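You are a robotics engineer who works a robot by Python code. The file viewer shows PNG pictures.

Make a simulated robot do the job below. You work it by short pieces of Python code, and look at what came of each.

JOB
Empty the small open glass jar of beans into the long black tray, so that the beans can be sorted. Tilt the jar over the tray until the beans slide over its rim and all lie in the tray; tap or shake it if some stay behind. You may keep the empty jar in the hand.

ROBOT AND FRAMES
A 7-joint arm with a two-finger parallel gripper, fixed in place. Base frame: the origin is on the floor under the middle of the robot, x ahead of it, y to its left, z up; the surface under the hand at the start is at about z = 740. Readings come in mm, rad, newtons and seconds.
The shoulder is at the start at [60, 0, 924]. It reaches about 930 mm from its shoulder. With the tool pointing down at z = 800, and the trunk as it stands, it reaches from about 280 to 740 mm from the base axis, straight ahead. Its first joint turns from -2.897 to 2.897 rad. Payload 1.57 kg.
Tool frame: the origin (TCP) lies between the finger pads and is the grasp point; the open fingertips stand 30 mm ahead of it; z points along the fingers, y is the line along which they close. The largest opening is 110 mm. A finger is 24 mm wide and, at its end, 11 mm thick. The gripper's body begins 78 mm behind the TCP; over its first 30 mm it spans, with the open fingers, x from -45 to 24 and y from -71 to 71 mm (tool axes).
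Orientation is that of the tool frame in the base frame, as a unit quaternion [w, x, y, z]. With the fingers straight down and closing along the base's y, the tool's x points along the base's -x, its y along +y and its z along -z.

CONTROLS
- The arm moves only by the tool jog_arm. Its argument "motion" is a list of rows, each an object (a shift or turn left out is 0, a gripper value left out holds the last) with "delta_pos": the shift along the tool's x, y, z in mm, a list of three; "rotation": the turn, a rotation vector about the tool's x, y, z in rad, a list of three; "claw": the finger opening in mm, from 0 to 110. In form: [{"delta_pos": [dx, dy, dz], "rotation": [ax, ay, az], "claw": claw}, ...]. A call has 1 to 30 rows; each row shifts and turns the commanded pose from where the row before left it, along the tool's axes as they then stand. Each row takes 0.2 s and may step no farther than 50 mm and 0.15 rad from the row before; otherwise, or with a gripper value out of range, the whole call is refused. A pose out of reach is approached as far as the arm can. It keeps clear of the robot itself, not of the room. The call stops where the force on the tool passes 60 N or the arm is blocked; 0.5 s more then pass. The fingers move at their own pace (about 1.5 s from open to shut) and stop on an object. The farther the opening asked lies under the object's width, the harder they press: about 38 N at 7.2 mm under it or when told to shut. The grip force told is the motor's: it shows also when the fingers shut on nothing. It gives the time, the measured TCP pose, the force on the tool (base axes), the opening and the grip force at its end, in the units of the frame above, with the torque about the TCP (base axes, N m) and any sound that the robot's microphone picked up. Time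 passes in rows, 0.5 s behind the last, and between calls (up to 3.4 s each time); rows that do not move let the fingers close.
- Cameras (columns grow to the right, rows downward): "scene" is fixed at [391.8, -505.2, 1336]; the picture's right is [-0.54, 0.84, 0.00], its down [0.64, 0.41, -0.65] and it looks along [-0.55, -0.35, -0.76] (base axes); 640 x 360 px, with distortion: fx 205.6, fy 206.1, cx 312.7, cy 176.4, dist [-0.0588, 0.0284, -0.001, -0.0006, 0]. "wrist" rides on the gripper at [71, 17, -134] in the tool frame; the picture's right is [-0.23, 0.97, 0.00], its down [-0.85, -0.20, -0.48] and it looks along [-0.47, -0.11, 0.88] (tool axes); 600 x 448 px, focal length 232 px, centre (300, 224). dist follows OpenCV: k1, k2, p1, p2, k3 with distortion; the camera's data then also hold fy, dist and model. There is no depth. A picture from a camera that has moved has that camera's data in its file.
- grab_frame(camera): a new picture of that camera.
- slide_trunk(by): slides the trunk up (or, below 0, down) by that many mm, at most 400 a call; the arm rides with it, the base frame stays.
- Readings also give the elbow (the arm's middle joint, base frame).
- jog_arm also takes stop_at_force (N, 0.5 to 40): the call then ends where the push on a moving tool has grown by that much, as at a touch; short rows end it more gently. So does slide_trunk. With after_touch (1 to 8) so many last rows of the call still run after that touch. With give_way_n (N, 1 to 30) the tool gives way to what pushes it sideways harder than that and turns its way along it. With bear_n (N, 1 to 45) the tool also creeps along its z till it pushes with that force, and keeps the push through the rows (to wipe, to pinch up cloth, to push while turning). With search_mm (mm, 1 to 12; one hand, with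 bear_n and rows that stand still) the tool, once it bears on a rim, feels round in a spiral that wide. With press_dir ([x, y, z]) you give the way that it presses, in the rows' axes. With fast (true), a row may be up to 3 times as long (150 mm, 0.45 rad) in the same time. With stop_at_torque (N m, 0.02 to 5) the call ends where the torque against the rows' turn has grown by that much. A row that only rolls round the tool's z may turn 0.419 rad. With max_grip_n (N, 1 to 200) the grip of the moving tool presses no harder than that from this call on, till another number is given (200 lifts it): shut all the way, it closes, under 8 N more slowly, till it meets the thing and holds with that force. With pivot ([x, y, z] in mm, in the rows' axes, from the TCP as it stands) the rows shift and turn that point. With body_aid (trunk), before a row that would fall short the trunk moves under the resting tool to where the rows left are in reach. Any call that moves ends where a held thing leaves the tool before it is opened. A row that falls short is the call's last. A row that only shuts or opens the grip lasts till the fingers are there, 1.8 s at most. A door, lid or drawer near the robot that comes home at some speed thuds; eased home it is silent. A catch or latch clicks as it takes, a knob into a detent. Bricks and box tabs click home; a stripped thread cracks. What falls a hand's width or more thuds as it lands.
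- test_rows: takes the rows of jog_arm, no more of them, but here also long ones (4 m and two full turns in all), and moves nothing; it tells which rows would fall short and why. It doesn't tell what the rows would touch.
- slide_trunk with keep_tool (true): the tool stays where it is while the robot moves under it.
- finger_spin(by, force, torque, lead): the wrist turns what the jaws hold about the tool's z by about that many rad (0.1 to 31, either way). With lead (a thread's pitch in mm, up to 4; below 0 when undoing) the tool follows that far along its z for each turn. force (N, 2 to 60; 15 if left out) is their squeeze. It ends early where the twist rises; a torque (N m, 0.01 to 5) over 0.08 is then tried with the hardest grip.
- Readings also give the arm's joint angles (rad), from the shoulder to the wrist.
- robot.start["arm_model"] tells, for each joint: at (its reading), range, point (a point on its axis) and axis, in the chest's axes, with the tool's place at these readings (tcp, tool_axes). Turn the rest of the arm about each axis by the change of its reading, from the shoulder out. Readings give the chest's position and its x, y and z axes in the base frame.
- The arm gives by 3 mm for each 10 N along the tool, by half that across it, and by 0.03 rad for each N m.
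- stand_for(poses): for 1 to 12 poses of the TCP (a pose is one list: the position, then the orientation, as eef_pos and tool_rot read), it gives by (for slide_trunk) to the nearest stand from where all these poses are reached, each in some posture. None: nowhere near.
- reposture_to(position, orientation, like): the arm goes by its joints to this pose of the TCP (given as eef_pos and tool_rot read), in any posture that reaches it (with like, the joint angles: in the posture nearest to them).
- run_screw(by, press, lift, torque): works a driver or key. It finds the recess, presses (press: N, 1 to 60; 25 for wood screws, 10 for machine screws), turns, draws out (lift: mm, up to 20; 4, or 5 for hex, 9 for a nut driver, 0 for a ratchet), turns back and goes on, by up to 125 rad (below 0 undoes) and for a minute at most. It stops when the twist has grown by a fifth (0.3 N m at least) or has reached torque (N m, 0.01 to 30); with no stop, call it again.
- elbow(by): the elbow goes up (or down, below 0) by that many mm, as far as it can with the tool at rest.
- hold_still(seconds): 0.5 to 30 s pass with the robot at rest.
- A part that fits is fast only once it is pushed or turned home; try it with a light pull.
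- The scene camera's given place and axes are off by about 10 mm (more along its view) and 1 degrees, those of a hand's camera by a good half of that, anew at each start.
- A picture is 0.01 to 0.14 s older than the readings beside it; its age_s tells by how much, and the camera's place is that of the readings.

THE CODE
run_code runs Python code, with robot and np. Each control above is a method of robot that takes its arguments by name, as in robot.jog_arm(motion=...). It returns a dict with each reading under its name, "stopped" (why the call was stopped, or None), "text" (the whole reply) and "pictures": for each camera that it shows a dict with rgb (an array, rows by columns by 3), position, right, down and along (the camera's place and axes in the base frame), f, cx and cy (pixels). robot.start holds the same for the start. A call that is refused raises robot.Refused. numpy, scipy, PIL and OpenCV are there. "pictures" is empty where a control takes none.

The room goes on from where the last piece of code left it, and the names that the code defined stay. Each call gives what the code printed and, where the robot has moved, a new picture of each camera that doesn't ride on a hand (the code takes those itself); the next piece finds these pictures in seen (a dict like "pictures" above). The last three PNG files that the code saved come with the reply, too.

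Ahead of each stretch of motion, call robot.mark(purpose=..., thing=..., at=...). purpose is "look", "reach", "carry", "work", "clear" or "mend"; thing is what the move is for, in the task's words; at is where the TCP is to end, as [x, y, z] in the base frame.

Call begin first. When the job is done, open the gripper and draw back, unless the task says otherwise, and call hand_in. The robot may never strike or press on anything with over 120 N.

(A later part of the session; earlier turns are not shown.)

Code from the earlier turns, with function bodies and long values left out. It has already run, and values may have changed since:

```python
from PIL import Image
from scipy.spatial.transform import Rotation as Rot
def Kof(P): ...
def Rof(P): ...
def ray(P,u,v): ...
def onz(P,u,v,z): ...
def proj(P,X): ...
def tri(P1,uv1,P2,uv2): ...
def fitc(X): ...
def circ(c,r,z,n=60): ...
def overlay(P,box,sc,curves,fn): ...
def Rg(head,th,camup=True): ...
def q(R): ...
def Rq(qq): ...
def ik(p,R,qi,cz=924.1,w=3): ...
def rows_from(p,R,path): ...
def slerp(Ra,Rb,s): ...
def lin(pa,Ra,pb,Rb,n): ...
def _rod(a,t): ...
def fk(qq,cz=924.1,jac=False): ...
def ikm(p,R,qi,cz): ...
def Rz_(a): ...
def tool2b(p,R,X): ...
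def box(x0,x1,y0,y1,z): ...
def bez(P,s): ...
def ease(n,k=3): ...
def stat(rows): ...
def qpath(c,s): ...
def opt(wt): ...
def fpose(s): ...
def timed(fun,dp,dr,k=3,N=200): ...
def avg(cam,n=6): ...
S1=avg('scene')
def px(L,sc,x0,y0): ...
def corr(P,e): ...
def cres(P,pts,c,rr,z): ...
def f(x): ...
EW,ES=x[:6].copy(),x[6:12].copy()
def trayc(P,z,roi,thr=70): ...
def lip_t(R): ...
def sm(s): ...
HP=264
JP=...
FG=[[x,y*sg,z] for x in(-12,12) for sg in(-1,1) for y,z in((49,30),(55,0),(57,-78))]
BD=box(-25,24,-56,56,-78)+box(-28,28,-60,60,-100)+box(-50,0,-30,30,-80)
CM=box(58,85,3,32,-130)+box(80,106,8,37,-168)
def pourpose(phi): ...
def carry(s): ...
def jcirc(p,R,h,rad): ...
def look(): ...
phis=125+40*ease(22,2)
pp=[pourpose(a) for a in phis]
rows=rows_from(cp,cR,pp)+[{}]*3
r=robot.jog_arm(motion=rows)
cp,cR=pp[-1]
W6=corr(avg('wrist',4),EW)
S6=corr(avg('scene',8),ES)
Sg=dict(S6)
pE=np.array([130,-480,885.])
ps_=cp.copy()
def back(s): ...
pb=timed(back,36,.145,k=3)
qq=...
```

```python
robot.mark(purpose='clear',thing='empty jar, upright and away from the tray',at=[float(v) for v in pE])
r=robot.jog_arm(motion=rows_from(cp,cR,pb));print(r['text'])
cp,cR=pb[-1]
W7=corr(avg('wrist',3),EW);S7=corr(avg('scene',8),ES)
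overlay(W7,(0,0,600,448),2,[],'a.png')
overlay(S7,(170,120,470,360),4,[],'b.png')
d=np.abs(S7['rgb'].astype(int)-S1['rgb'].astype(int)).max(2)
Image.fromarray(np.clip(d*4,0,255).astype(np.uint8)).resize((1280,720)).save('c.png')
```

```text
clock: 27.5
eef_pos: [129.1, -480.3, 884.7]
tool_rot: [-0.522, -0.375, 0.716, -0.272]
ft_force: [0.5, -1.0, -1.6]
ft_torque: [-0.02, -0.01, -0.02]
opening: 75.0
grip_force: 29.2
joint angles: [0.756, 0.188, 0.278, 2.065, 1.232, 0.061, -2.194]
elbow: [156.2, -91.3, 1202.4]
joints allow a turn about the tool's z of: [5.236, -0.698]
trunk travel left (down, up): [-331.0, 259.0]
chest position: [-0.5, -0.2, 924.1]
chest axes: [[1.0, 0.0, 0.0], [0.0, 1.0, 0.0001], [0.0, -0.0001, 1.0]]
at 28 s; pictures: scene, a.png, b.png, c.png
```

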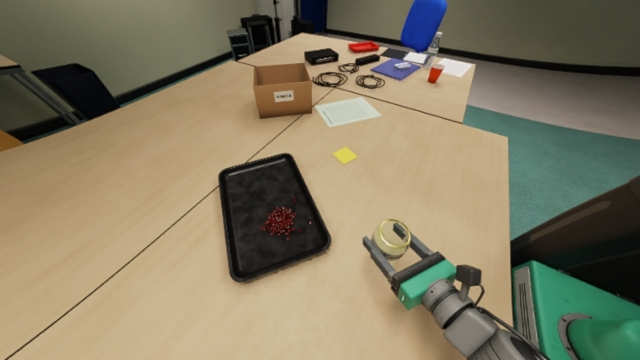

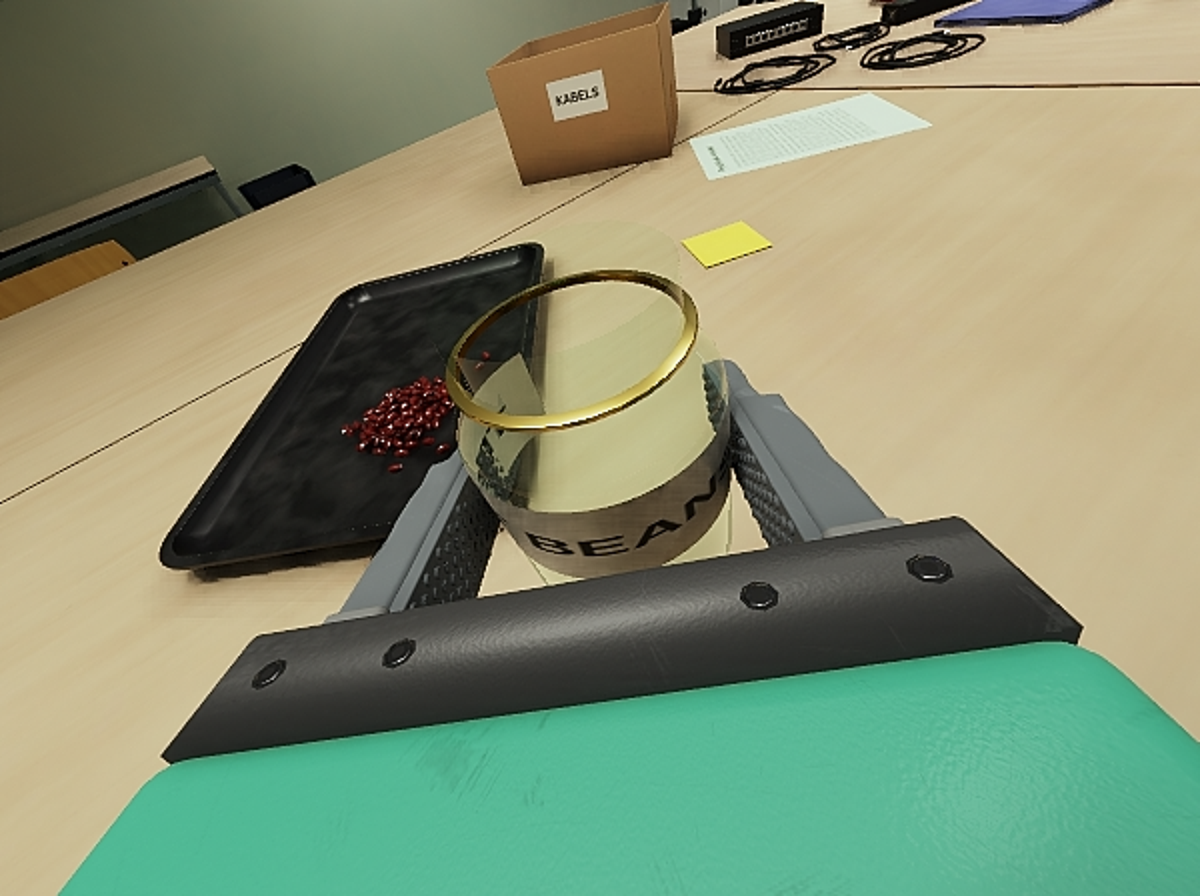

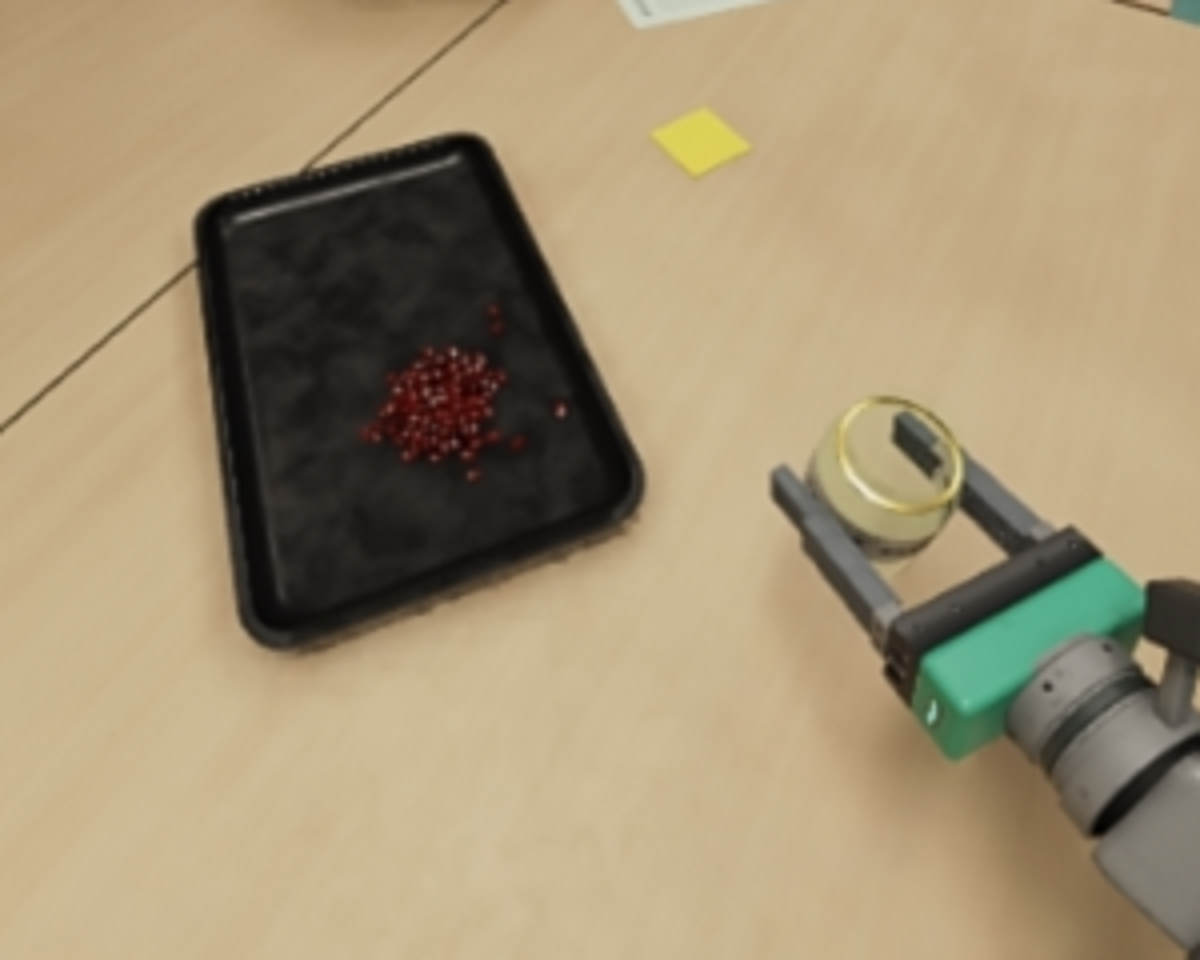

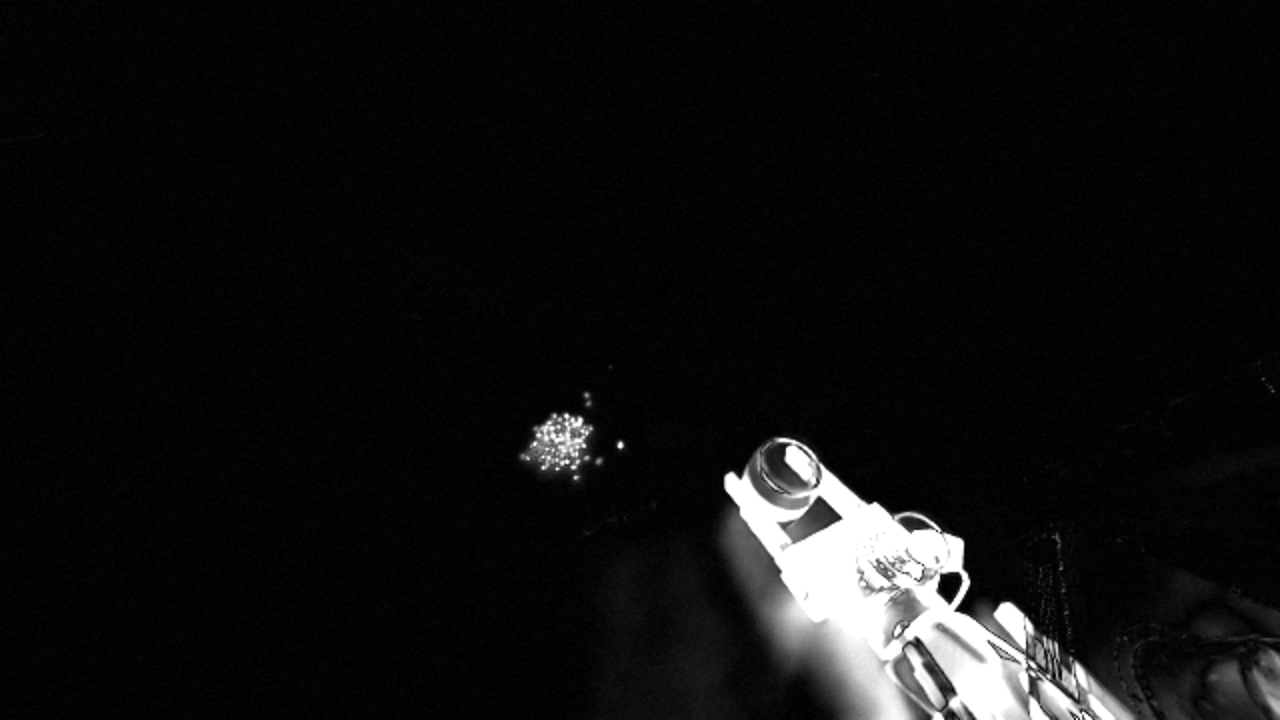

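Request:
hand_in()

```text
Handed in.
```

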